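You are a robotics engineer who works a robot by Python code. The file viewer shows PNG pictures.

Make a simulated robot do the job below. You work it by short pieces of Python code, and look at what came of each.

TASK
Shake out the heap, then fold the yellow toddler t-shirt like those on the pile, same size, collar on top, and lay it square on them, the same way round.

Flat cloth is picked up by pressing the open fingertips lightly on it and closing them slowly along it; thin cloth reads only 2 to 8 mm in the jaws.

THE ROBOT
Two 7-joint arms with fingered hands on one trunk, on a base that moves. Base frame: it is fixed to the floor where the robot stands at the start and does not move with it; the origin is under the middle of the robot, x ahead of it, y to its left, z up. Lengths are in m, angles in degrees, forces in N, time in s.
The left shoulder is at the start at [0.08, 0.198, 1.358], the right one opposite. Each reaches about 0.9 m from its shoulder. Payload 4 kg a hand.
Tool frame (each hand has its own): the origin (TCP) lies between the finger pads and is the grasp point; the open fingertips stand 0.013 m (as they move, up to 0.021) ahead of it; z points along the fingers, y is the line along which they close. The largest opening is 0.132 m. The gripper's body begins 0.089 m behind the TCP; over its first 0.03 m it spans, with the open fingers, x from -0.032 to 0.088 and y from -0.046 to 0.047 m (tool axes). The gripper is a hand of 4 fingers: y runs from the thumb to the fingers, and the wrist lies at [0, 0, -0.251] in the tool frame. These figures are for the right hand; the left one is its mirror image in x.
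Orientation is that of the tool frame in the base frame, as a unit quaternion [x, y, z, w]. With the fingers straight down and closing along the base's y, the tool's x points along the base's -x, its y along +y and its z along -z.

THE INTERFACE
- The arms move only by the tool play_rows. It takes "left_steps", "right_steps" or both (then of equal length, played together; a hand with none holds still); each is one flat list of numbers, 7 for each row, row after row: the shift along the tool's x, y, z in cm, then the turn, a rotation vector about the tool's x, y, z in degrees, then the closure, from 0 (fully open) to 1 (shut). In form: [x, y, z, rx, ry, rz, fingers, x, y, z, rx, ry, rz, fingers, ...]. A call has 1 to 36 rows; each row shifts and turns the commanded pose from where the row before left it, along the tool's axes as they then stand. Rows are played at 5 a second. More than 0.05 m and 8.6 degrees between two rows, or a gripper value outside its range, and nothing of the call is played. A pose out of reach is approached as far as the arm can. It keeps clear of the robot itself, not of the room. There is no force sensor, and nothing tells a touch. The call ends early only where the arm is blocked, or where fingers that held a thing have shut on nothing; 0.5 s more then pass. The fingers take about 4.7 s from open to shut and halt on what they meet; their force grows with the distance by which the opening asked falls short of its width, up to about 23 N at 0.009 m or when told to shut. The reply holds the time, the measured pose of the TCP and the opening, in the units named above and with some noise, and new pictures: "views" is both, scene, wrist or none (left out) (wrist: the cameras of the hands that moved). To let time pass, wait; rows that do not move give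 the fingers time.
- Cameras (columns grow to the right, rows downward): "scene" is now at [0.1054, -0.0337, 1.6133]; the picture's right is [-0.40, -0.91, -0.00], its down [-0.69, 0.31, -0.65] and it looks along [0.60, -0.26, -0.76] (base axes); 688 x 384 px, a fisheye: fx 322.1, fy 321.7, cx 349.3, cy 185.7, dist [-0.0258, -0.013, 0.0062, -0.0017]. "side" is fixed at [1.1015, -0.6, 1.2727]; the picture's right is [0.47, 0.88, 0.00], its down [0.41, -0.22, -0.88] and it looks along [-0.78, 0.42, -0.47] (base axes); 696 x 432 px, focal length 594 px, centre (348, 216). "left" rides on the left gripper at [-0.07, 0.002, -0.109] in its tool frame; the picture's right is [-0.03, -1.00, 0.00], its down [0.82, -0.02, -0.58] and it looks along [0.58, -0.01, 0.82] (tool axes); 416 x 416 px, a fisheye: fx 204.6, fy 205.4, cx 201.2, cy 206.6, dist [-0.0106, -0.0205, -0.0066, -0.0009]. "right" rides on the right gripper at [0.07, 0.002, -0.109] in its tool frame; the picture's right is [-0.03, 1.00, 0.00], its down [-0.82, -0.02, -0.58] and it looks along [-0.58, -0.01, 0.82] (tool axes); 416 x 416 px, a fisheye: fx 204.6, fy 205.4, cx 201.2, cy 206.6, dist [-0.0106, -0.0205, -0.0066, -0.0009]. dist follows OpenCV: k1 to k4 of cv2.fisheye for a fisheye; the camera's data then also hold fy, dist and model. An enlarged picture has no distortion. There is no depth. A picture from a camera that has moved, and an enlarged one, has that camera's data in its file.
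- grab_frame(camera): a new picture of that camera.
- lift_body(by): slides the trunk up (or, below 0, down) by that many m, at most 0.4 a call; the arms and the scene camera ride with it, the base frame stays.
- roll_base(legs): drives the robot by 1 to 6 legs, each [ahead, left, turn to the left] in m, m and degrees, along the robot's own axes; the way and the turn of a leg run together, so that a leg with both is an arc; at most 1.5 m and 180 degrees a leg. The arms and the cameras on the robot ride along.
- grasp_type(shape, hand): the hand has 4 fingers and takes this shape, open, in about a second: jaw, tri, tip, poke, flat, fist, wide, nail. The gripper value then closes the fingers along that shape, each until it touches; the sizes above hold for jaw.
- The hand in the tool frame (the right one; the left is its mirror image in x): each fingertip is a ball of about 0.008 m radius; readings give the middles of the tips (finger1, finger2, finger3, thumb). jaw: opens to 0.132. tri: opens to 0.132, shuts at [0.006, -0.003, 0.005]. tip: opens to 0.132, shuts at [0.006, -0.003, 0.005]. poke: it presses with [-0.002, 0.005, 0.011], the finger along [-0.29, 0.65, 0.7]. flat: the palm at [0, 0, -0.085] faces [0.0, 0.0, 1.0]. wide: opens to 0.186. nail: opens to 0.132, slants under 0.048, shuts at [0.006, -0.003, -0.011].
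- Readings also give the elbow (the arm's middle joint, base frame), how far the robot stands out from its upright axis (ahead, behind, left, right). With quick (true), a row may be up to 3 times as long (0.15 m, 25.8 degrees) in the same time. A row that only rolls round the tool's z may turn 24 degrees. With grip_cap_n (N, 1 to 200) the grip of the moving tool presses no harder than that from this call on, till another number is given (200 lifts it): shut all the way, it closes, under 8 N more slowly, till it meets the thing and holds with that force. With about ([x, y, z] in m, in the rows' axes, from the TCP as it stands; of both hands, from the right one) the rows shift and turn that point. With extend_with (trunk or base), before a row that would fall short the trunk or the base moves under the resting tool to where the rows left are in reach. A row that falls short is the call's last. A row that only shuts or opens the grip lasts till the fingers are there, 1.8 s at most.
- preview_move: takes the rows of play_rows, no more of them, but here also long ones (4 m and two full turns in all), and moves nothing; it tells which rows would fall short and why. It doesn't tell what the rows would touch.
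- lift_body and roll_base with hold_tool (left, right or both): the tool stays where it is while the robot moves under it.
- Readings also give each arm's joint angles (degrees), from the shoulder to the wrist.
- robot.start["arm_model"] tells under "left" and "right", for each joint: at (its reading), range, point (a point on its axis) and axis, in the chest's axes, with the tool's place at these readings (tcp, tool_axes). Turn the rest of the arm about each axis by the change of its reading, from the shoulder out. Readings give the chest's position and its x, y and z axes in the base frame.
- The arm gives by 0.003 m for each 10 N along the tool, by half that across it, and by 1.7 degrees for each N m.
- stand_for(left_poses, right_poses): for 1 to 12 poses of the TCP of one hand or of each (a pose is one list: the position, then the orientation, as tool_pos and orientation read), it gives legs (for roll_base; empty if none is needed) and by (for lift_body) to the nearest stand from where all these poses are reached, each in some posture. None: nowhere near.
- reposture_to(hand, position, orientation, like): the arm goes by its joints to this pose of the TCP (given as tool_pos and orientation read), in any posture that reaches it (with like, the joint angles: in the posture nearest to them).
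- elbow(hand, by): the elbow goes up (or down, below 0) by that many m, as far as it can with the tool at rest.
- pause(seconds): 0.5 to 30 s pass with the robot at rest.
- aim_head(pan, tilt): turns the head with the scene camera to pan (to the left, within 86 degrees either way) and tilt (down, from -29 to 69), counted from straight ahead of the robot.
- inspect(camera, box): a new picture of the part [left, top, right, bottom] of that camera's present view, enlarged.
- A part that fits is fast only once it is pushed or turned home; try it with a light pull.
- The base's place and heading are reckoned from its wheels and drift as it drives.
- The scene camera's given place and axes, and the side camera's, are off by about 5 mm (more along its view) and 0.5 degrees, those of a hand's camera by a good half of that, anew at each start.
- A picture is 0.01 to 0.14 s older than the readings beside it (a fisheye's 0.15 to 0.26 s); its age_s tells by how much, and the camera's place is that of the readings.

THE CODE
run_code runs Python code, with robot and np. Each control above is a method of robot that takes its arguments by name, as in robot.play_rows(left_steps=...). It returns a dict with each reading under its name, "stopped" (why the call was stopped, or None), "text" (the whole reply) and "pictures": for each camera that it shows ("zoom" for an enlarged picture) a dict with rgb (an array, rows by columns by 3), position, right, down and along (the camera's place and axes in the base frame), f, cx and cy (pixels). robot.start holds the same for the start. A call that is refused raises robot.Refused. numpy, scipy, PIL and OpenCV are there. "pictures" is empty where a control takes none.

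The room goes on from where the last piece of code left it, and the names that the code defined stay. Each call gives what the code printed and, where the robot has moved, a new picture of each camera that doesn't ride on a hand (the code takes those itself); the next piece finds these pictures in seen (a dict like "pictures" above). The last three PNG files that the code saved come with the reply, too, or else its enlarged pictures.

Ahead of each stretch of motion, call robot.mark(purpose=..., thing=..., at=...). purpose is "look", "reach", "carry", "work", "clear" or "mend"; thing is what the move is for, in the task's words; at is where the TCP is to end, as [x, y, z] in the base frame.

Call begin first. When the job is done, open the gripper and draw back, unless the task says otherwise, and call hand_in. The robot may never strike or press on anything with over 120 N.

Request:
begin()

```text
The code runs in /workdir/runs/start0.
clock: 0.0
left_tool_pos: [0.3885, -0.0141, 1.0187]
left_orientation: [-0.002, 1.0, 0.0, -0.001]
left_opening: 0.132
left_shape: jaw
left_fingertips: [[-0.0177, 0.074, 0.0054], [0.0176, 0.0742, 0.0046], [0.0186, -0.0746, 0.0056], [-0.0173, -0.0738, 0.0048]]
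left_joint angles: [-34.4, -29.5, 92.4, 53.4, 111.3, 158.0, -124.1]
left_elbow: [0.149, 0.15, 1.167]
right_tool_pos: [0.3695, -0.3802, 1.0191]
right_orientation: [0.0, 1.0, 0.0, 0.0]
right_opening: 0.132
right_shape: jaw
right_fingertips: [[0.0181, 0.0743, 0.0048], [-0.018, 0.0742, 0.0051], [-0.0185, -0.074, 0.0047], [0.0177, -0.0744, 0.0047]]
right_joint angles: [32.2, -38.2, 93.3, 63.0, 105.8, 163.8, -16.4]
right_elbow: [0.126, -0.227, 1.159]
trunk travel left (down, up): [-0.767, 0.073]
robot x, y, heading: [0.0015, 0.0005, 0.3]
stands out: [0.48, 0.28, 0.32, 0.46]
chest position: [0.0018, -0.0011, 1.3578]
chest axes: [[1.0, 0.0, -0.0013], [0.0, 1.0, 0.0008], [0.0013, -0.0008, 1.0]]
head pan, tilt: [-23.9, 49.1]
at 0 s; pictures: scene, side
```

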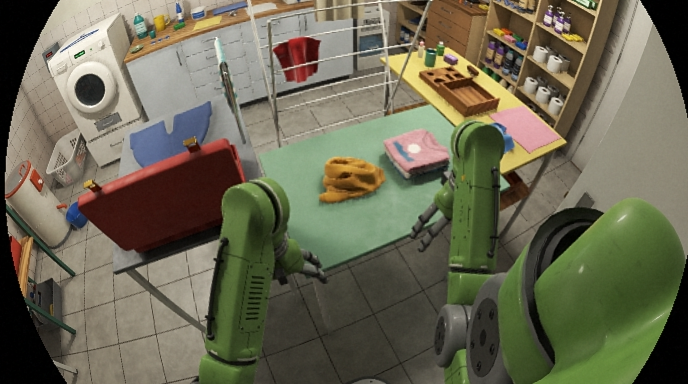

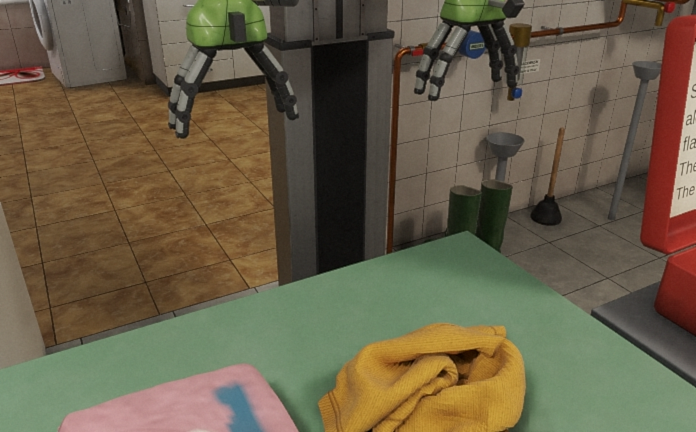

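```python
print(robot.start.keys())
for k,v in robot.start.items():
    if k not in('pictures','text'): print(k, v)
for k,p in robot.start['pictures'].items():
    print(k,{a:b for a,b in p.items() if a!='rgb'})
r=robot.inspect(camera='scene',box=[300,110,480,220])
print(r['text'])
print({a:b for a,b in r['pictures']['zoom'].items() if a!='rgb'})
from PIL import Image
Image.fromarray(r['pictures']['zoom']['rgb']).save('a.png')
r=robot.inspect(camera='scene',box=[370,115,470,195])
Image.fromarray(r['pictures']['zoom']['rgb']).save('b.png')
r=robot.inspect(camera='scene',box=[230,80,550,300])
Image.fromarray(r['pictures']['zoom']['rgb']).save('c.png')
```

```text
dict_keys(['stopped', 'text', 'clock', 'left_tool_pos', 'left_orientation', 'left_opening', 'left_shape', 'left_fingertips', 'left_joint angles', 'left_elbow', 'right_tool_pos', 'right_orientation', 'right_opening', 'right_shape', 'right_fingertips', 'right_joint angles', 'right_elbow', 'trunk travel left (down, up)', 'robot x, y, heading', 'stands out', 'chest position', 'chest axes', 'head pan, tilt', 'pictures', 'arm_model'])
stopped None
clock 0.0
left_tool_pos [0.3885, -0.0141, 1.0187]
left_orientation [-0.002, 1.0, 0.0, -0.001]
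left_opening 0.132
left_shape jaw
left_fingertips [[-0.0177, 0.074, 0.0054], [0.0176, 0.0742, 0.0046], [0.0186, -0.0746, 0.0056], [-0.0173, -0.0738, 0.0048]]
left_joint angles [-34.4, -29.5, 92.4, 53.4, 111.3, 158.0, -124.1]
left_elbow [0.149, 0.15, 1.167]
right_tool_pos [0.3695, -0.3802, 1.0191]
right_orientation [0.0, 1.0, 0.0, 0.0]
right_opening 0.132
right_shape jaw
right_fingertips [[0.0181, 0.0743, 0.0048], [-0.018, 0.0742, 0.0051], [-0.0185, -0.074, 0.0047], [0.0177, -0.0744, 0.0047]]
right_joint angles [32.2, -38.2, 93.3, 63.0, 105.8, 163.8, -16.4]
right_elbow [0.126, -0.227, 1.159]
trunk travel left (down, up) [-0.767, 0.073]
robot x, y, heading [0.0015, 0.0005, 0.3]
stands out [0.48, 0.28, 0.32, 0.46]
chest position [0.0018, -0.0011, 1.3578]
chest axes [[1.0, 0.0, -0.0013], [0.0, 1.0, 0.0008], [0.0013, -0.0008, 1.0]]
head pan, tilt [-23.9, 49.1]
arm_model {'left': {'at': [-34.43, -29.46, 92.42, 53.41, 111.3, 157.99, -124.07], 'range': [[-107.0, 107.0], [-66.0, 124.0], [-26.0, 95.0], [2.0, 147.0], [-164.0, 164.0], [-164.0, 164.0], [-172.0, 172.0]], 'point': [[0.0781, 0.1987, 0.1001], [0.0782, 0.1986, 0.0001], [0.0103, 0.2452, -0.1463], [0.1473, 0.1513, -0.1903], [0.2326, 0.0928, -0.179], [0.3858, -0.0122, -0.0866], [0.3858, -0.0123, -0.1566]], 'axis': [[-0.0013, 0.0008, 1.0], [-0.5654, -0.8248, -0.0001], [-0.5654, -0.8248, -0.0001], [-0.5654, -0.8248, -0.0001], [-0.7384, 0.5062, -0.4455], [-0.488, 0.7158, 0.4995], [-0.0001, 0.0009, 1.0]], 'slides': [False, False, False, False, False, False, False], 'tcp': [0.3858, -0.0124, -0.3379], 'tool_axes': [[-1.0, -0.004, -0.0001], [-0.004, 1.0, -0.0009], [0.0001, -0.0009, -1.0]]}, 'right': {'at': [32.22, -38.24, 93.31, 63.05, 105.79, 163.85, -16.41], 'range': [[-107.0, 107.0], [-66.0, 124.0], [-26.0, 95.0], [2.0, 147.0],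 [-164.0, 164.0], [-164.0, 164.0], [-172.0, 172.0]], 'point': [[0.0781, -0.1964, 0.1004], [0.0782, -0.1965, 0.0004], [-0.0095, -0.1411, -0.1317], [0.1245, -0.2256, -0.198], [0.2117, -0.2806, -0.1837], [0.3664, -0.3781, -0.0856], [0.3665, -0.3782, -0.1556]], 'axis': [[0.0013, -0.0008, -1.0], [-0.5332, -0.846, 0.0], [-0.5332, -0.846, 0.0], [-0.5332, -0.846, 0.0], [0.7455, -0.4699, 0.4726], [0.8317, -0.2456, -0.4979], [0.0021, -0.0021, -1.0]], 'slides': [False, False, False, False, False, False, False], 'tcp': [0.3669, -0.3786, -0.3369], 'tool_axes': [[-1.0, -0.0001, -0.0021], [-0.0001, 1.0, -0.0021], [0.0021, -0.0021, -1.0]]}}
scene {'position': array([ 0.1054, -0.0337,  1.6133]), 'right': array([-4.048e-01, -9.144e-01, -2.000e-04]), 'down': array([-0.6917,  0.3064, -0.654 ]), 'along': array([ 0.598 , -0.2646, -0.7565]), 'f': 322.1, 'cx': 349.3, 'cy': 185.7, 'fy': 321.7, 'dist': array([-0.0258, -0.013 ,  0.0062, -0.0017]), 'model': 'fisheye', 'age_s': 0.218}
right {'position': array([ 0.2995, -0.3784,  1.1279]), 'right': array([ 2.530e-02,  9.997e-01, -3.000e-04]), 'down': array([ 0.817 , -0.0205,  0.5762]), 'along': array([ 0.576 , -0.0149, -0.8173]), 'f': 204.6, 'cx': 201.2, 'cy': 206.6, 'fy': 205.4, 'dist': array([-0.0106, -0.0205, -0.0066, -0.0009]), 'model': 'fisheye', 'age_s': 0.209}
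left {'position': array([ 0.4583, -0.0118,  1.1263]), 'right': array([ 0.0291, -0.9996, -0.0011]), 'down': array([-0.8137, -0.0243,  0.5807]), 'along': array([-0.5805, -0.0161, -0.8141]), 'f': 204.6, 'cx': 201.2, 'cy': 206.6, 'fy': 205.4, 'dist': array([-0.0106, -0.0205, -0.0066, -0.0009]), 'model': 'fisheye', 'age_s': 0.198}
side {'position': array([ 1.1015, -0.6   ,  1.2727]), 'right': array([0.4722, 0.8815, 0.    ]), 'down': array([ 0.4142, -0.2219, -0.8827]), 'along': array([-0.7781,  0.4168, -0.4698]), 'f': 593.5, 'cx': 348.0, 'cy': 216.0, 'age_s': 0.034}
3.57 times; it has an f, cx and cy of its own
{'position': array([ 0.1054, -0.0337,  1.6133]), 'right': array([-4.048e-01, -9.144e-01, -2.000e-04]), 'down': array([-0.6917,  0.3064, -0.654 ]), 'along': array([ 0.598 , -0.2646, -0.7565]), 'f': 1148.3, 'cx': 181.0, 'cy': 425.4, 'age_s': 0.218}
at 0 s; pictures: a.png, b.png, c.png
```

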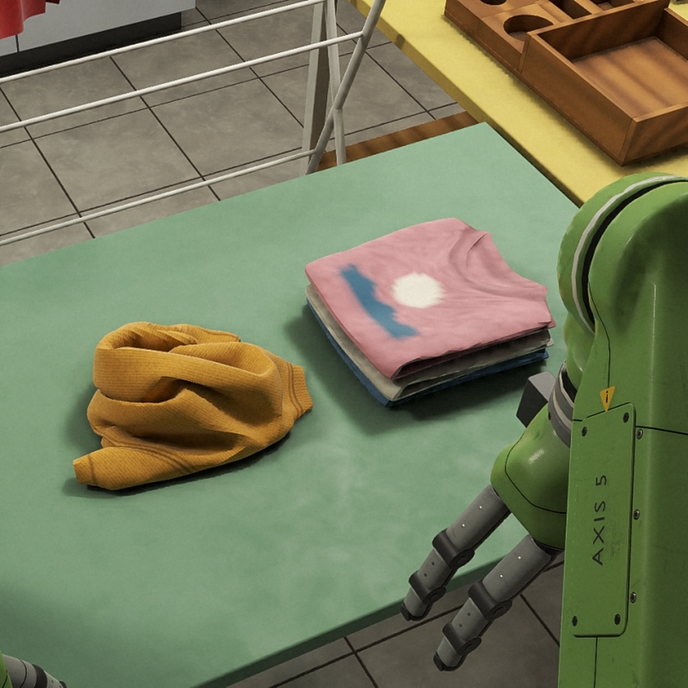

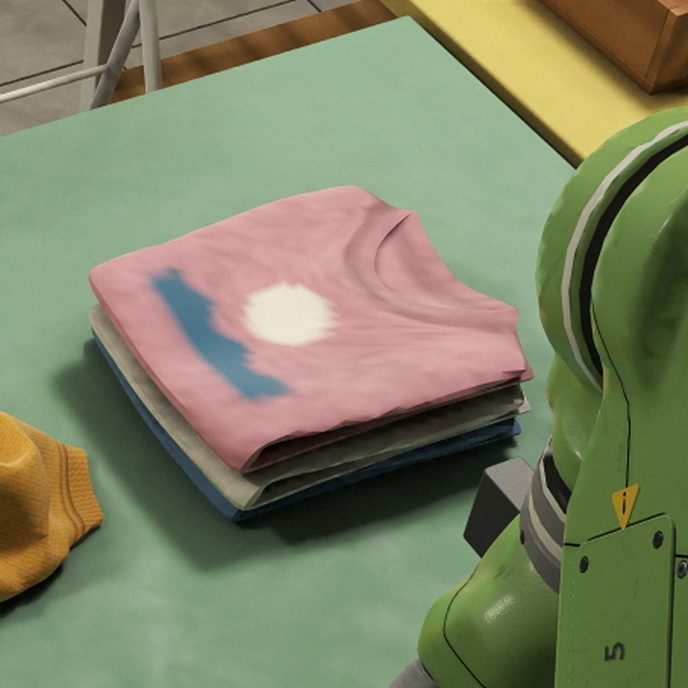

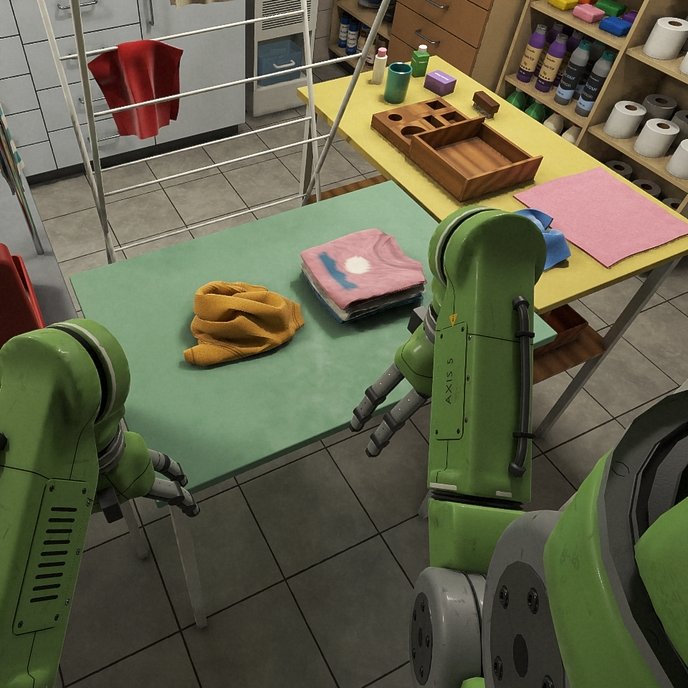

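```python
import cv2, json
from scipy.spatial.transform import Rotation as R
def ray(p,u,v):
    if p.get('model')=='fisheye':
        x=(u-p['cx'])/p['f']; y=(v-p['cy'])/p.get('fy',p['f'])
        td=np.hypot(x,y); k=p['dist']; t=td
        for i in range(20):
            t=td/(1+k[0]*t**2+k[1]*t**4+k[2]*t**6+k[3]*t**8)
        s=np.sin(t)/max(td,1e-9); d=np.array([x*s,y*s,np.cos(t)])
    else:
        d=np.array([(u-p['cx'])/p['f'],(v-p['cy'])/p['f'],1.])
    w=d[0]*np.array(p['right'])+d[1]*np.array(p['down'])+d[2]*np.array(p['along'])
    return np.array(p['position']),w/np.linalg.norm(w)
def onz(p,u,v,z):
    o,d=ray(p,u,v); return o+d*(z-o[2])/d[2]
def proj(p,X):
    X=np.asarray(X,float); d=X-np.array(p['position'])
    x=d@p['right'];y=d@p['down'];z=d@p['along']
    if p.get('model')=='fisheye':
        r=np.hypot(x,y); t=np.arctan2(r,z);k=p['dist']
        td=t*(1+k[0]*t**2+k[1]*t**4+k[2]*t**6+k[3]*t**8); s=td/np.maximum(r,1e-9)
        return np.stack([p['cx']+p['f']*x*s,p['cy']+p.get('fy',p['f'])*y*s],-1)
    return np.stack([p['cx']+p['f']*x/z,p['cy']+p['f']*y/z],-1)
def tri(*obs):
    A=np.zeros((3,3));b=np.zeros(3);rs=[]
    for p,u,v in obs:
        o,d=ray(p,u,v);M=np.eye(3)-np.outer(d,d);A+=M;b+=M@o;rs.append((o,M))
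    X=np.linalg.solve(A,b)
    return X,[float(np.linalg.norm(M@(X-o))) for o,M in rs]
def save(p,name,s=1):
    im=Image.fromarray(p['rgb'] if isinstance(p,dict) else p)
    if s!=1: im=im.resize((int(im.width*s),int(im.height*s)),Image.LANCZOS)
    im.save(name)
def grab(c): return robot.grab_frame(camera=c)['pictures'][c]
def zoom(c,box): return robot.inspect(camera=c,box=[int(b) for b in box])['pictures']['zoom']
np.set_printoptions(precision=4,suppress=True)
S0=grab('scene');D0=grab('side');L0=grab('left');R0=grab('right')
save(L0,'a.png',2);save(R0,'b.png',2);save(D0,'c.png',1.5)
```

```text
at 0 s; pictures: a.png, b.png, c.png
```

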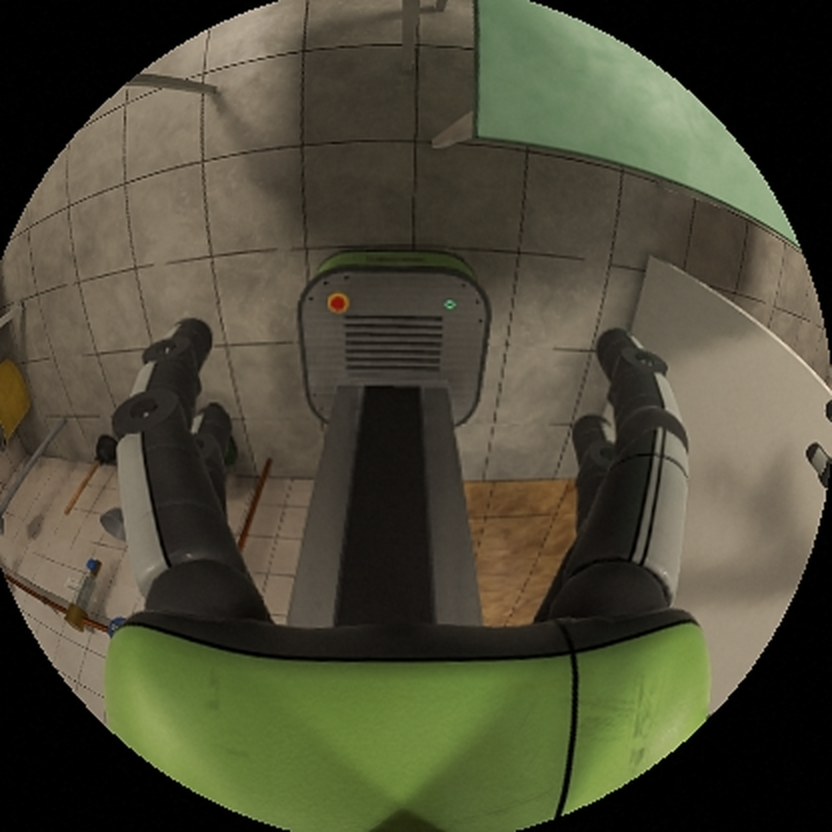

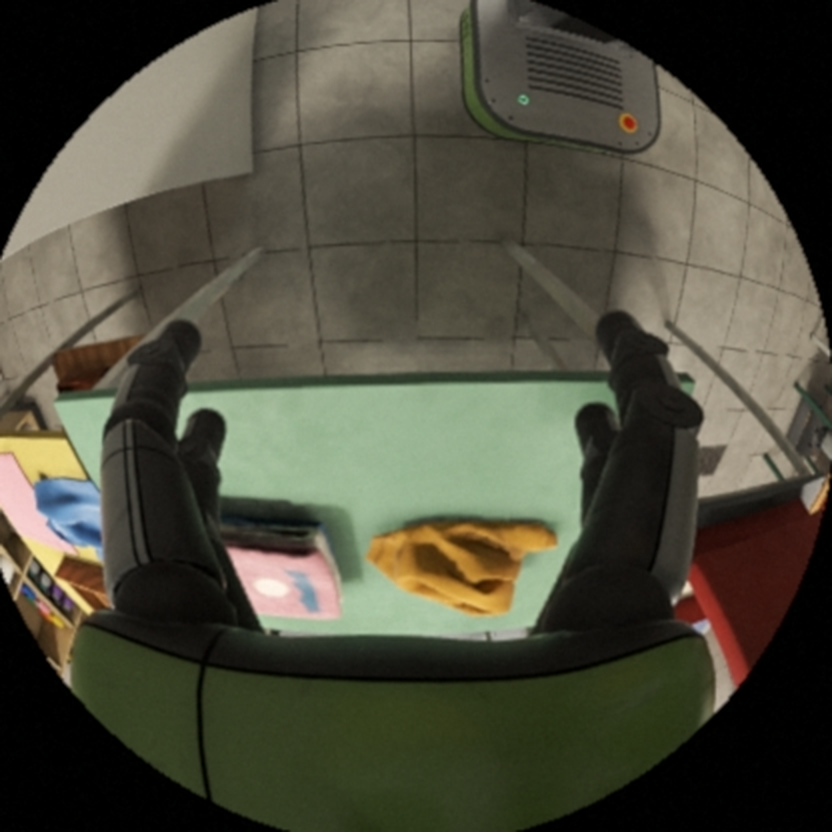

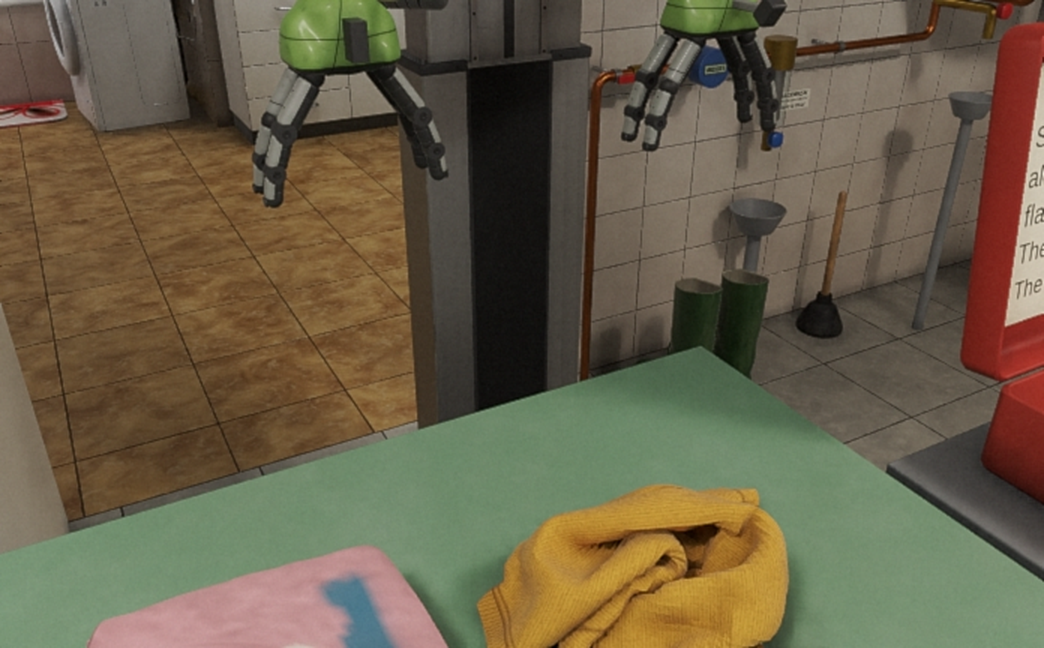

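```python
print(tri((D0,467.3,231.3),(L0,239,68.5)))
Z1=zoom('scene',[230,80,550,300])
Z2=zoom('scene',[370,115,470,195])
Z3=zoom('side',[0,300,348,432])
Z4=zoom('side',[300,290,560,432])
Z5=zoom('right',[90,230,300,330])
save(Z3,'a.png');save(Z4,'b.png');save(Z5,'c.png')
# pile corner
print(tri((D0,252,364),(Z2,243,470)))
for z in (0.72,0.74,0.76,0.78):
    print(z,[onz(Z1,u,v,z)[:2] for u,v in [(70,277),(392,181),(556,333),(160,500)]])
```

```text
(array([ 0.4824, -0.0622,  0.8209]), [0.0027970028172148043, 0.0027970028172147163])
(array([ 0.6651, -0.4784,  0.8753]), [0.00556257181214773, 0.005562571812147665])
0.72 [array([ 1.1134, -0.0718]), array([ 1.1314, -0.9321]), array([ 0.5493, -0.939 ]), array([ 0.5339, -0.0844])]
0.74 [array([ 1.0908, -0.0709]), array([ 1.1084, -0.912 ]), array([ 0.5393, -0.9187]), array([ 0.5243, -0.0833])]
0.76 [array([ 1.0683, -0.0701]), array([ 1.0855, -0.8919]), array([ 0.5294, -0.8985]), array([ 0.5147, -0.0821])]
0.78 [array([ 1.0457, -0.0692]), array([ 1.0625, -0.8718]), array([ 0.5194, -0.8782]), array([ 0.5051, -0.081 ])]
at 0 s; pictures: a.png, b.png, c.png
```

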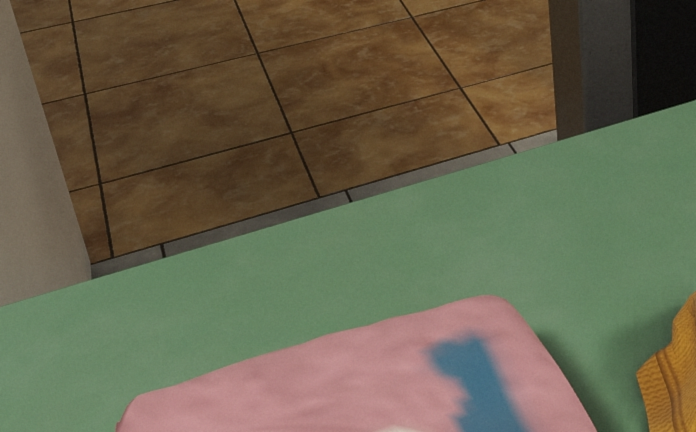

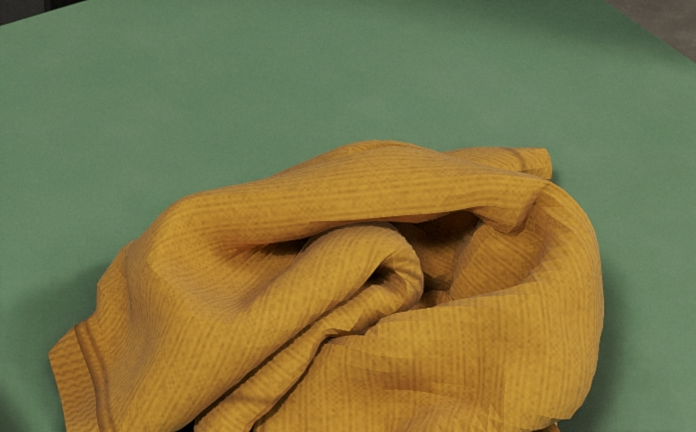

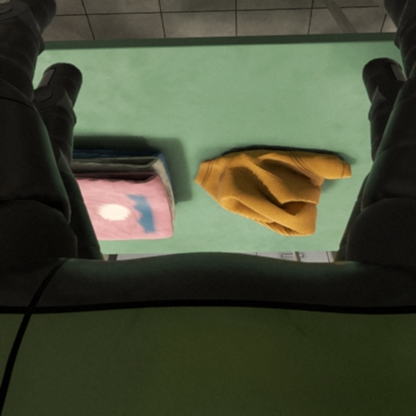

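```python
from PIL import ImageDraw
def ortho(p,z,xr=(0.42,1.06),yr=(-0.9,0.0),res=0.001,grid=0.05,name=None):
    # image: up = +x, left = +y
    xs=np.arange(xr[1],xr[0],-res); ys=np.arange(yr[1],yr[0],-res)
    X,Y=np.meshgrid(xs,ys,indexing='ij')
    P=np.stack([X,Y,np.full_like(X,z)],-1)
    uv=proj(p,P).astype(np.float32)
    im=cv2.remap(np.ascontiguousarray(p['rgb']),uv[...,0],uv[...,1],cv2.INTER_CUBIC)
    if name:
        I=Image.fromarray(im).convert('RGB');d=ImageDraw.Draw(I,'RGBA')
        if grid:
            for x in np.arange(np.ceil(xr[0]/grid)*grid,xr[1],grid):
                r=(xr[1]-x)/res;d.line([(0,r),(I.width,r)],fill=(255,255,255,60));d.text((2,r),'%.2f'%x,fill=(255,255,255,255))
            for y in np.arange(np.ceil(yr[0]/grid)*grid,yr[1],grid):
                c=(yr[1]-y)/res;d.line([(c,0),(c,I.height)],fill=(255,255,255,60));d.text((c+1,2),'%.2f'%y,fill=(255,255,255,255))
        I.save(name)
    return im
Z6=zoom('scene',[300,110,480,220])
ortho(Z1,0.82,name='a.png')
ortho(Z2,0.872,xr=(0.58,0.9),yr=(-0.76,-0.42),res=0.0004,grid=0.02,name='b.png')
ortho(Z6,0.84,xr=(0.58,0.95),yr=(-0.5,-0.1),res=0.0005,grid=0.02,name='c.png')
print([onz(Z1,u,v,0.82)[:2] for u,v in [(70,277),(392,181),(556,333),(160,500)]])
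```

```text
[array([ 1.0006, -0.0675]), array([ 1.0165, -0.8315]), array([ 0.4996, -0.8377]), array([ 0.4859, -0.0787])]
at 0 s; pictures: a.png, b.png, c.png
```

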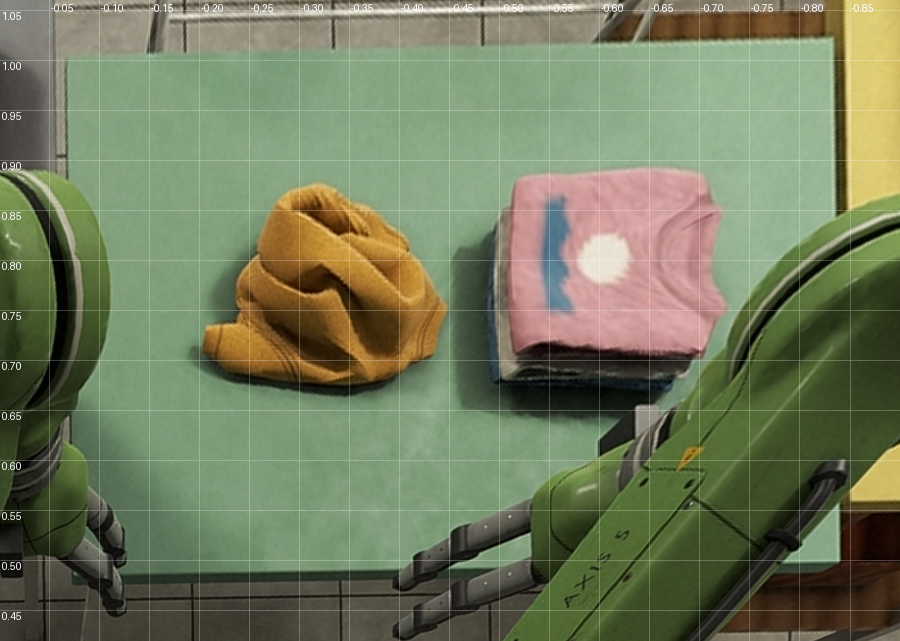

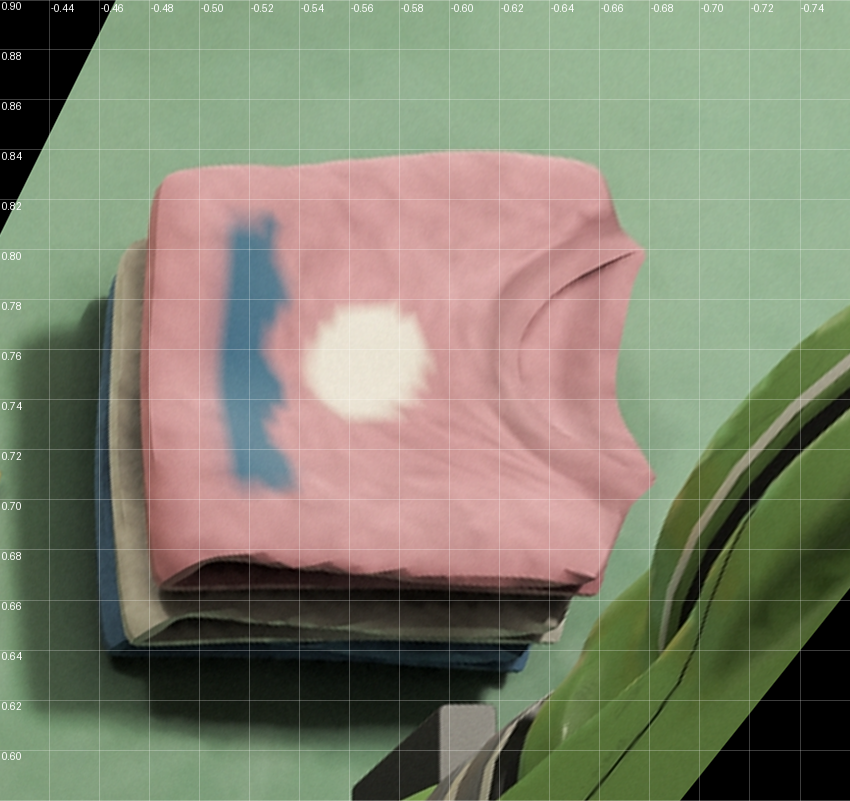

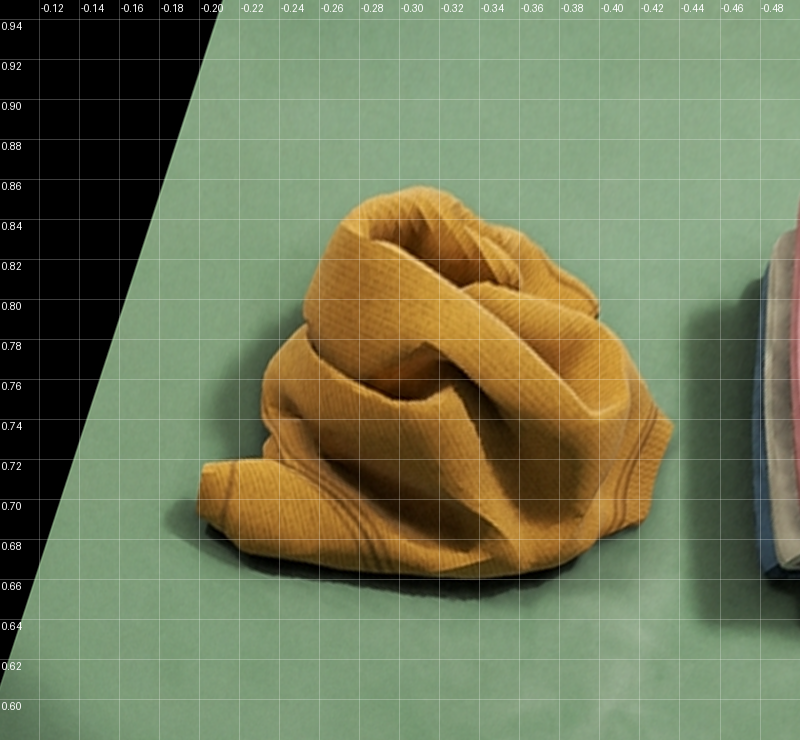

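```python
ortho(R0,0.0,xr=(-0.4,1.2),yr=(-1.3,0.6),res=0.002,grid=0.1,name='a.png')
save(zoom('scene',[315,150,390,210]),'b.png')
save(zoom('side',[310,310,440,432]),'c.png')
```

```text
at 0 s; pictures: a.png, b.png, c.png
```

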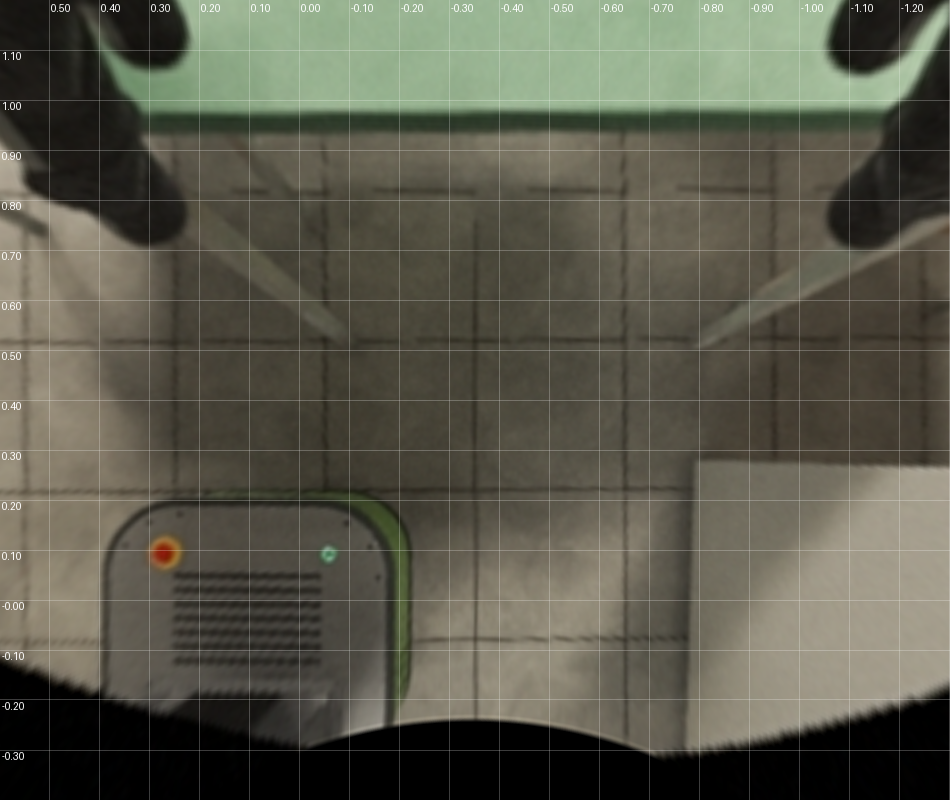

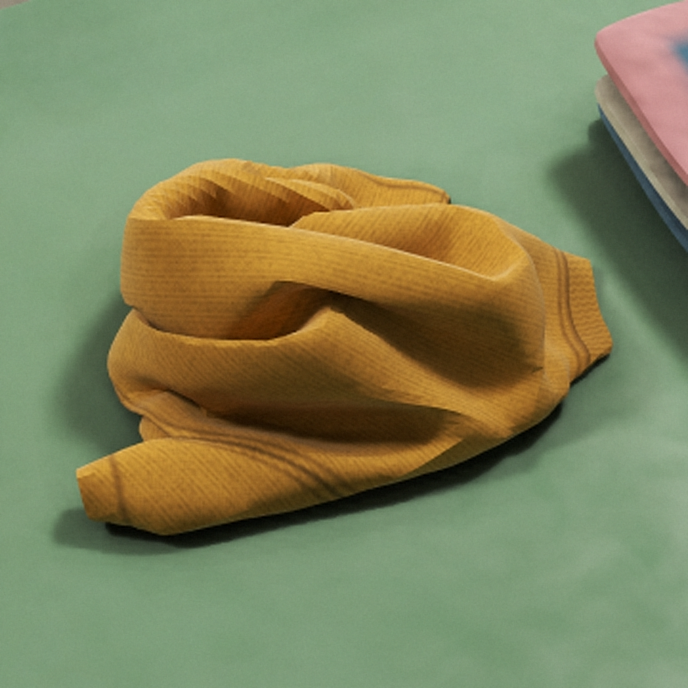

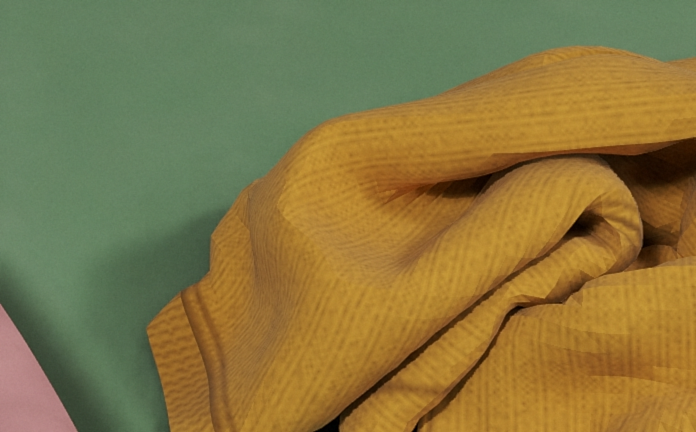

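```python
from scipy.optimize import least_squares
AM=robot.start['arm_model']
def fk(h,q):
    m=AM[h];P=[np.array(p) for p in m['point']];A=[np.array(a)/np.linalg.norm(a) for a in m['axis']]
    T=np.eye(3);t=np.zeros(3);pts=[]
    for i in range(7):
        pts.append(T@P[i]+t)
        Ri=R.from_rotvec(A[i]*np.radians(q[i]-m['at'][i])).as_matrix()
        t=T@(P[i]-Ri@P[i])+t;T=T@Ri
    return T@np.array(m['tcp'])+t,T@np.array(m['tool_axes']).T,pts
def ik(h,p,Rm,q0=None,chest=(0,0,1.358),yaw=0):
    m=AM[h];lo,hi=np.array(m['range']).T
    Rz=R.from_euler('z',yaw,degrees=True).as_matrix()
    p=Rz.T@(np.array(p)-np.array(chest));Rm=Rz.T@Rm
    q0=np.clip(np.array(m['at'] if q0 is None else q0),lo+.01,hi-.01)
    def f(q):
        a,b,_=fk(h,q)
        return np.r_[(a-p)*100,R.from_matrix(b@Rm.T).as_rotvec()*30,(q-q0)*0.0005]
    s=least_squares(f,q0,bounds=(lo,hi),max_nfev=60)
    return s.x,np.linalg.norm(s.fun[:6])
def ori(yaw=0,tilt=0,tdir=0):
    # straight down, closing axis (tool y) along base y turned by yaw; then fingers lean by tilt toward azimuth tdir
    R0_=R.from_euler('z',yaw,degrees=True)*R.from_quat([0,1,0,0])
    a=np.radians(tdir); ax=np.array([np.sin(a),-np.cos(a),0])
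    return R.from_rotvec(ax*np.radians(tilt))*R0_
print(ori(0,30,0).apply([0,0,1]),ori(0,30,90).apply([0,0,1]))
for d in (0.1,0.15,0.2,0.3,0.4,0.5,0.55,0.6):
    q,e=ik('right',[0.078+d,-0.197,0.83],ori(0).as_matrix())
    print(d,q.round(0),round(e,2),fk('right',q)[2][2].round(2),fk('right',q)[2][3].round(2))
for yaw in (-135,-90,-45,0,45,90,135,180):
    print(yaw,[ (ik(h,[0.45,s*0.1,0.83],ori(yaw).as_matrix())[0][6].round(0),round(ik(h,[0.45,s*0.1,0.83],ori(yaw).as_matrix())[1],1)) for h,s in(('left',1),('right',-1))])
```

```text
[ 0.5    0.    -0.866] [ 0.     0.5   -0.866]
0.1 [  0. -66.  37. 118. 146. 107.  56.] 0.0 [-0.08 -0.2  -0.07] [-0.13 -0.2  -0.23]
0.15 [  0. -65.  52. 104. 145. 110.  54.] 0.0 [-0.07 -0.2  -0.07] [-0.08 -0.2  -0.24]
0.2 [  0. -54.  51.  98. 141. 117.  51.] 0.0 [-0.06 -0.2  -0.1 ] [-0.03 -0.2  -0.27]
0.3 [  0. -37.  57.  77. 139. 120.  49.] 0.0 [-0.02 -0.2  -0.13] [ 0.07 -0.2  -0.28]
0.4 [  0. -14.  51.  58. 140. 118.  50.] 0.0 [ 0.04 -0.2  -0.16] [ 0.17 -0.2  -0.27]
0.5 [  0.  15.  36.  40. 145. 110.  55.] 0.0 [ 0.12 -0.2  -0.16] [ 0.27 -0.2  -0.24]
0.55 [  0.  34.  20.  30. 149. 101.  59.] 0.0 [ 0.17 -0.2  -0.14] [ 0.33 -0.2  -0.21]
0.6 [  0.  65. -12.  19. 156.  84.  66.] 1.1 [ 0.23 -0.2  -0.07] [ 0.39 -0.2  -0.14]
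-135 [(np.float64(-172.0), np.float64(17.9)), (np.float64(172.0), np.float64(3.7))]
-90 [(np.float64(-172.0), np.float64(6.2)), (np.float64(151.0), np.float64(0.0))]
-45 [(np.float64(-157.0), np.float64(0.0)), (np.float64(108.0), np.float64(0.0))]
0 [(np.float64(-113.0), np.float64(0.0)), (np.float64(64.0), np.float64(0.0))]
45 [(np.float64(-69.0), np.float64(0.0)), (np.float64(20.0), np.float64(0.0))]
90 [(np.float64(-26.0), np.float64(0.0)), (np.float64(-24.0), np.float64(0.0))]
135 [(np.float64(18.0), np.float64(0.0)), (np.float64(-68.0), np.float64(0.0))]
180 [(np.float64(62.0), np.float64(0.0)), (np.float64(-112.0), np.float64(0.0))]
at 0 s; pictures: none, as the robot has not moved
```

```python
robot.mark(purpose='reach',thing='heap (yellow t-shirt)',at=[0.67,-0.37,1.02])
r=robot.roll_base(legs=[[0.28,-0.36,0]])
print(r['text'])
r=robot.aim_head(pan=0,tilt=62)
print(r['text'])
last=r
```

```text
clock: 3.3
left_tool_pos: [0.6726, -0.3759, 1.0185]
left_orientation: [-0.003, 1.0, 0.001, -0.003]
left_opening: 0.132
left_shape: jaw
left_fingertips: [[-0.0177, 0.074, 0.0054], [0.0176, 0.0742, 0.0046], [0.0186, -0.0746, 0.0056], [-0.0173, -0.0738, 0.0048]]
left_joint angles: [-34.4, -29.4, 92.5, 53.1, 111.2, 158.1, -124.1]
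left_elbow: [0.432, -0.211, 1.168]
right_tool_pos: [0.6538, -0.742, 1.0184]
right_orientation: [-0.001, 1.0, 0.001, -0.001]
right_opening: 0.132
right_shape: jaw
right_fingertips: [[0.0181, 0.0743, 0.0048], [-0.018, 0.0742, 0.0051], [-0.0185, -0.074, 0.0047], [0.0177, -0.0744, 0.0047]]
right_joint angles: [32.2, -38.2, 93.4, 62.9, 105.8, 163.9, -16.5]
right_elbow: [0.409, -0.588, 1.16]
trunk travel left (down, up): [-0.767, 0.073]
robot x, y, heading: [0.2845, -0.3625, -0.0]
stands out: [0.48, 0.28, 0.32, 0.46]
chest position: [0.286, -0.3635, 1.3577]
chest axes: [[1.0, 0.0009, -0.0021], [-0.0009, 1.0, 0.0016], [0.0021, -0.0016, 1.0]]
head pan, tilt: [-23.9, 49.1]
clock: 4.6
left_tool_pos: [0.6721, -0.3751, 1.0187]
left_orientation: [-0.003, 1.0, 0.001, -0.002]
left_opening: 0.132
left_shape: jaw
left_fingertips: [[-0.0177, 0.074, 0.0054], [0.0176, 0.0742, 0.0046], [0.0186, -0.0746, 0.0056], [-0.0173, -0.0738, 0.0048]]
left_joint angles: [-34.4, -29.3, 92.5, 53.1, 111.2, 158.0, -124.1]
left_elbow: [0.432, -0.211, 1.168]
right_tool_pos: [0.6533, -0.7411, 1.0188]
right_orientation: [-0.001, 1.0, 0.0, -0.001]
right_opening: 0.132
right_shape: jaw
right_fingertips: [[0.0181, 0.0743, 0.0048], [-0.018, 0.0742, 0.0051], [-0.0185, -0.074, 0.0047], [0.0177, -0.0744, 0.0047]]
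right_joint angles: [32.2, -38.2, 93.3, 62.9, 105.8, 163.9, -16.4]
right_elbow: [0.41, -0.588, 1.159]
trunk travel left (down, up): [-0.767, 0.073]
robot x, y, heading: [0.2844, -0.3624, -0.0]
stands out: [0.48, 0.28, 0.32, 0.46]
chest position: [0.2851, -0.3625, 1.3577]
chest axes: [[1.0, 0.001, -0.0014], [-0.001, 1.0, 0.0009], [0.0014, -0.0009, 1.0]]
head pan, tilt: [0.0, 62.0]
at 5 s; pictures: scene, side
```

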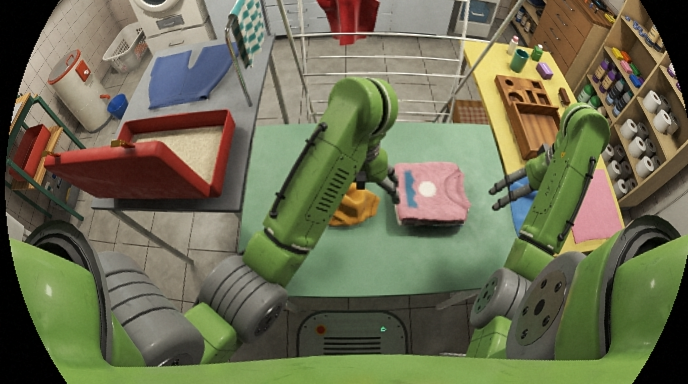

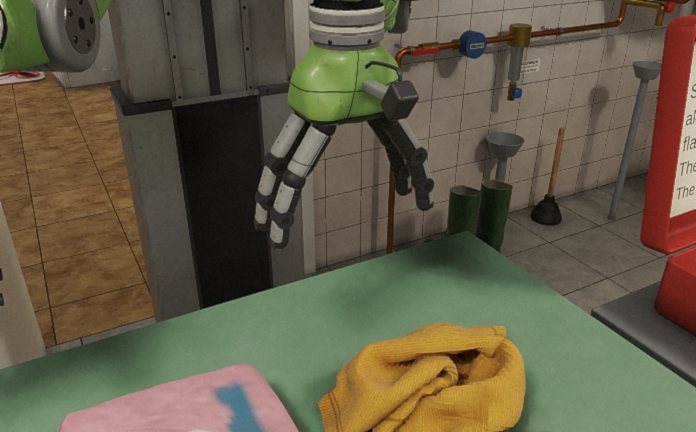

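```python
L1=grab('left');R1=grab('right');S1=grab('scene')
save(L1,'a.png',2)
ZP=zoom('scene',[385,150,480,240]);save(ZP,'b.png')
save(R1,'c.png',2)
print({a:b for a,b in S1.items() if a!='rgb'})
```

```text
{'position': array([ 0.3813, -0.3626,  1.5967]), 'right': array([ 0.0017, -1.    , -0.0009]), 'down': array([-0.8839, -0.0011, -0.4676]), 'along': array([ 0.4676,  0.0016, -0.8839]), 'f': 322.1, 'cx': 349.3, 'cy': 185.7, 'fy': 321.7, 'dist': array([-0.0258, -0.013 ,  0.0062, -0.0017]), 'model': 'fisheye', 'age_s': 0.215}
at 5 s; pictures: a.png, b.png, c.png
```

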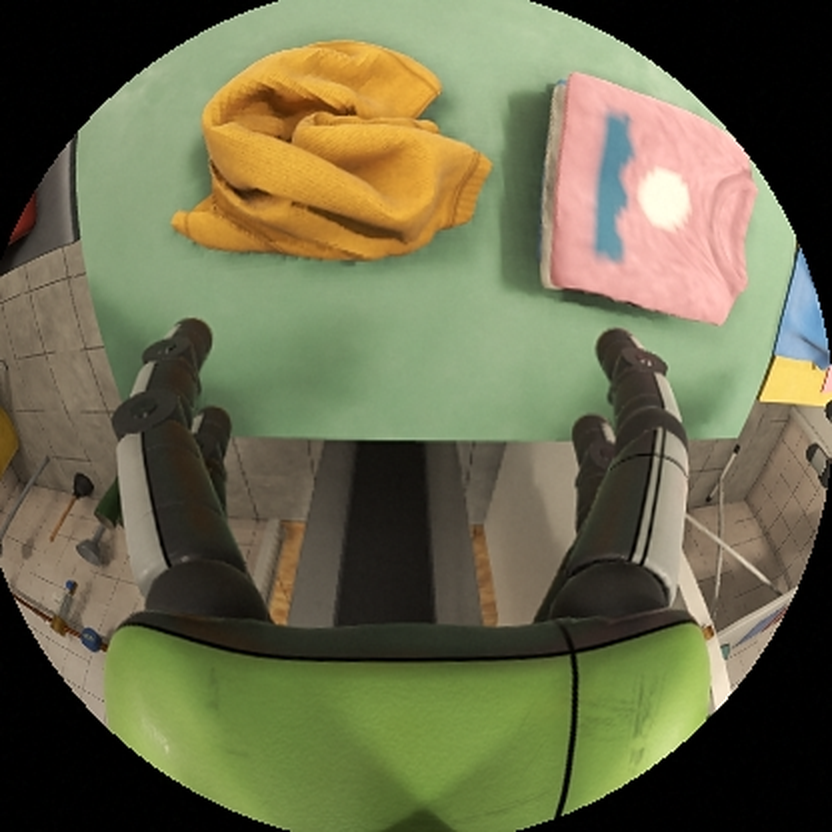

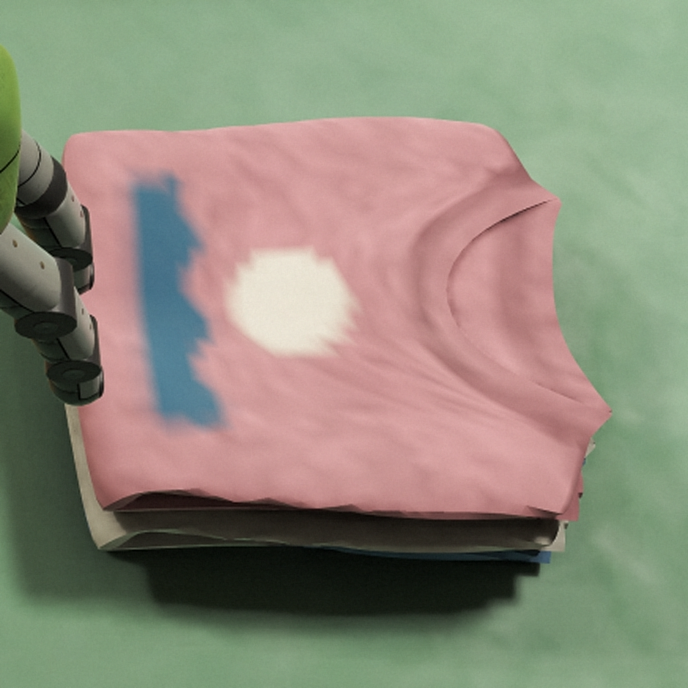

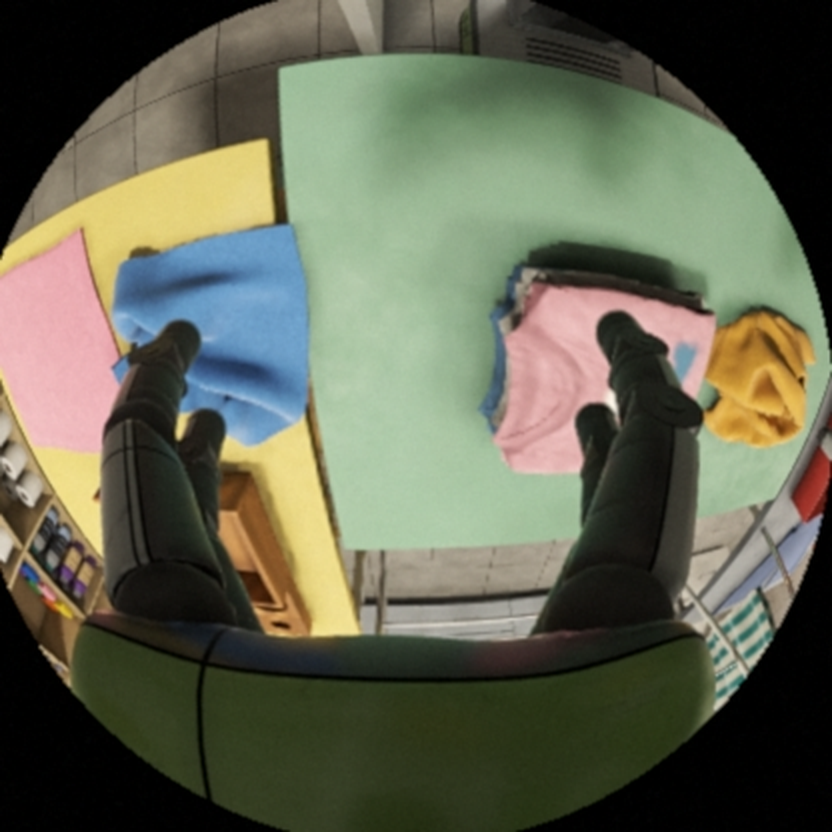

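```python
ZH=zoom('left',[80,10,255,140]);save(ZH,'a.png',2)
ortho(ZH,0.84,xr=(0.60,0.92),yr=(-0.47,-0.15),res=0.0004,grid=0.02,name='b.png')
# sun centre / pile corners
print('sun',tri((ZP,292,302),(L1,664/2,199/2)))
print('sun old',tri((Z2,288,315),(L1,664/2,199/2)))
print('collar tip near',tri((ZP,611,411),(R1,497/2,335/2)))
print('table corner NR',tri((R1,280/2,68/2),(Z1,556,333)))
print('table corner FR',tri((R1,342/2,549/2),(S1,490,124)), tri((R1,342/2,549/2),(Z1,392,181)))
ortho(ZP,0.87,xr=(0.62,0.88),yr=(-0.72,-0.44),res=0.0004,grid=0.02,name='c.png')
```

```text
sun (array([ 0.75  , -0.5601,  0.87  ]), [0.006299307568115485, 0.006299307568115417])
sun old (array([ 0.7462, -0.5548,  0.8785]), [0.0057731030940547145, 0.00577310309405483])
collar tip near (array([ 0.7022, -0.677 ,  0.8749]), [0.004345797524190411, 0.004345797524190387])
table corner NR (array([ 0.4955, -0.8245,  0.8304]), [0.00241195870453429, 0.002411958704534265])
table corner FR (array([ 1.033 , -0.8346,  0.8068]), [0.004995649401147866, 0.004995649401147891]) (array([ 1.011 , -0.8275,  0.8213]), [0.0027154587728281925, 0.002715458772828707])
at 5 s; pictures: a.png, b.png, c.png
```

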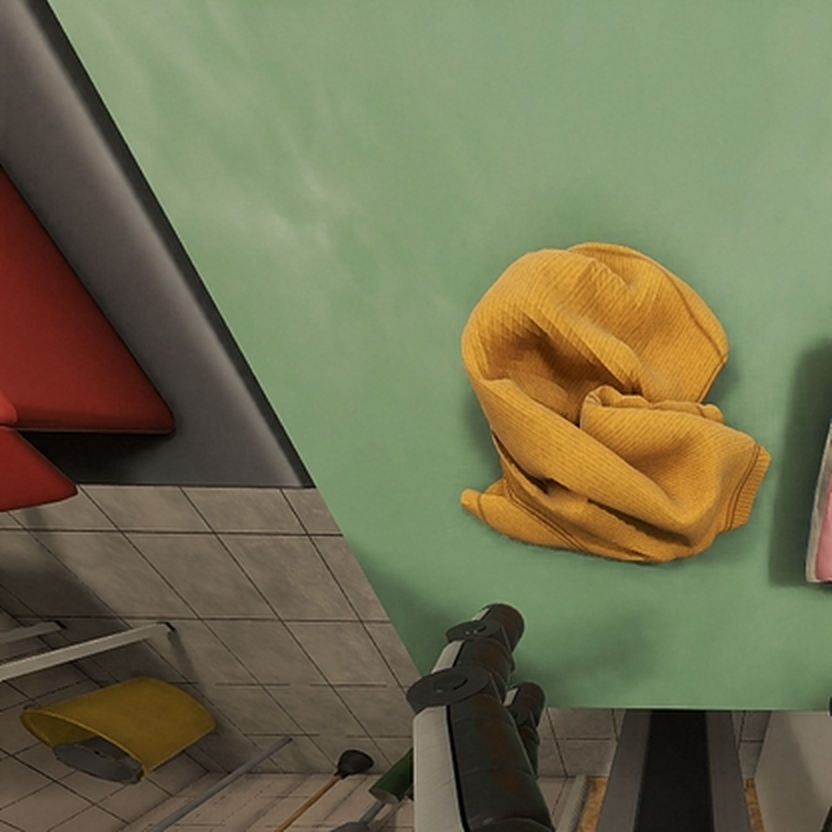

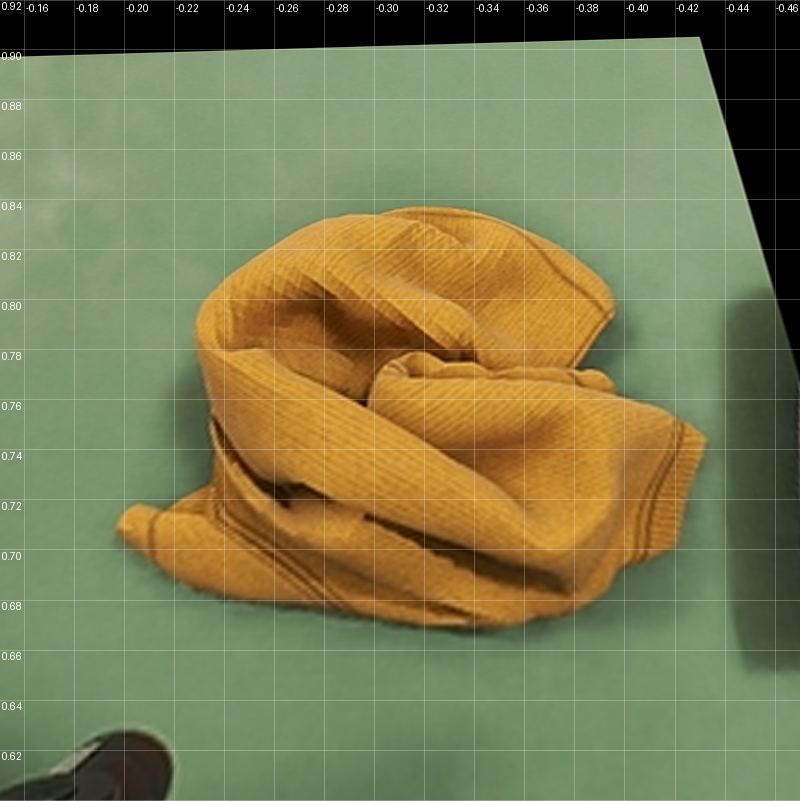

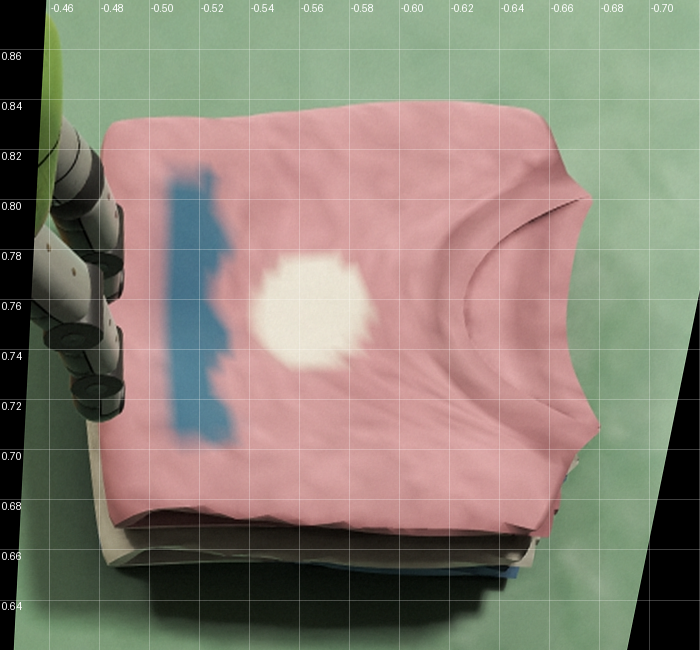

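```python
ZA=zoom('left',[185,50,250,115]);save(ZA,'a.png',2)
ZB=zoom('left',[140,40,205,105]);save(ZB,'b.png',2)
ZC=zoom('side',[310,340,460,432]);save(ZC,'c.png',1.5)
```

```text
at 5 s; pictures: a.png, b.png, c.png
```

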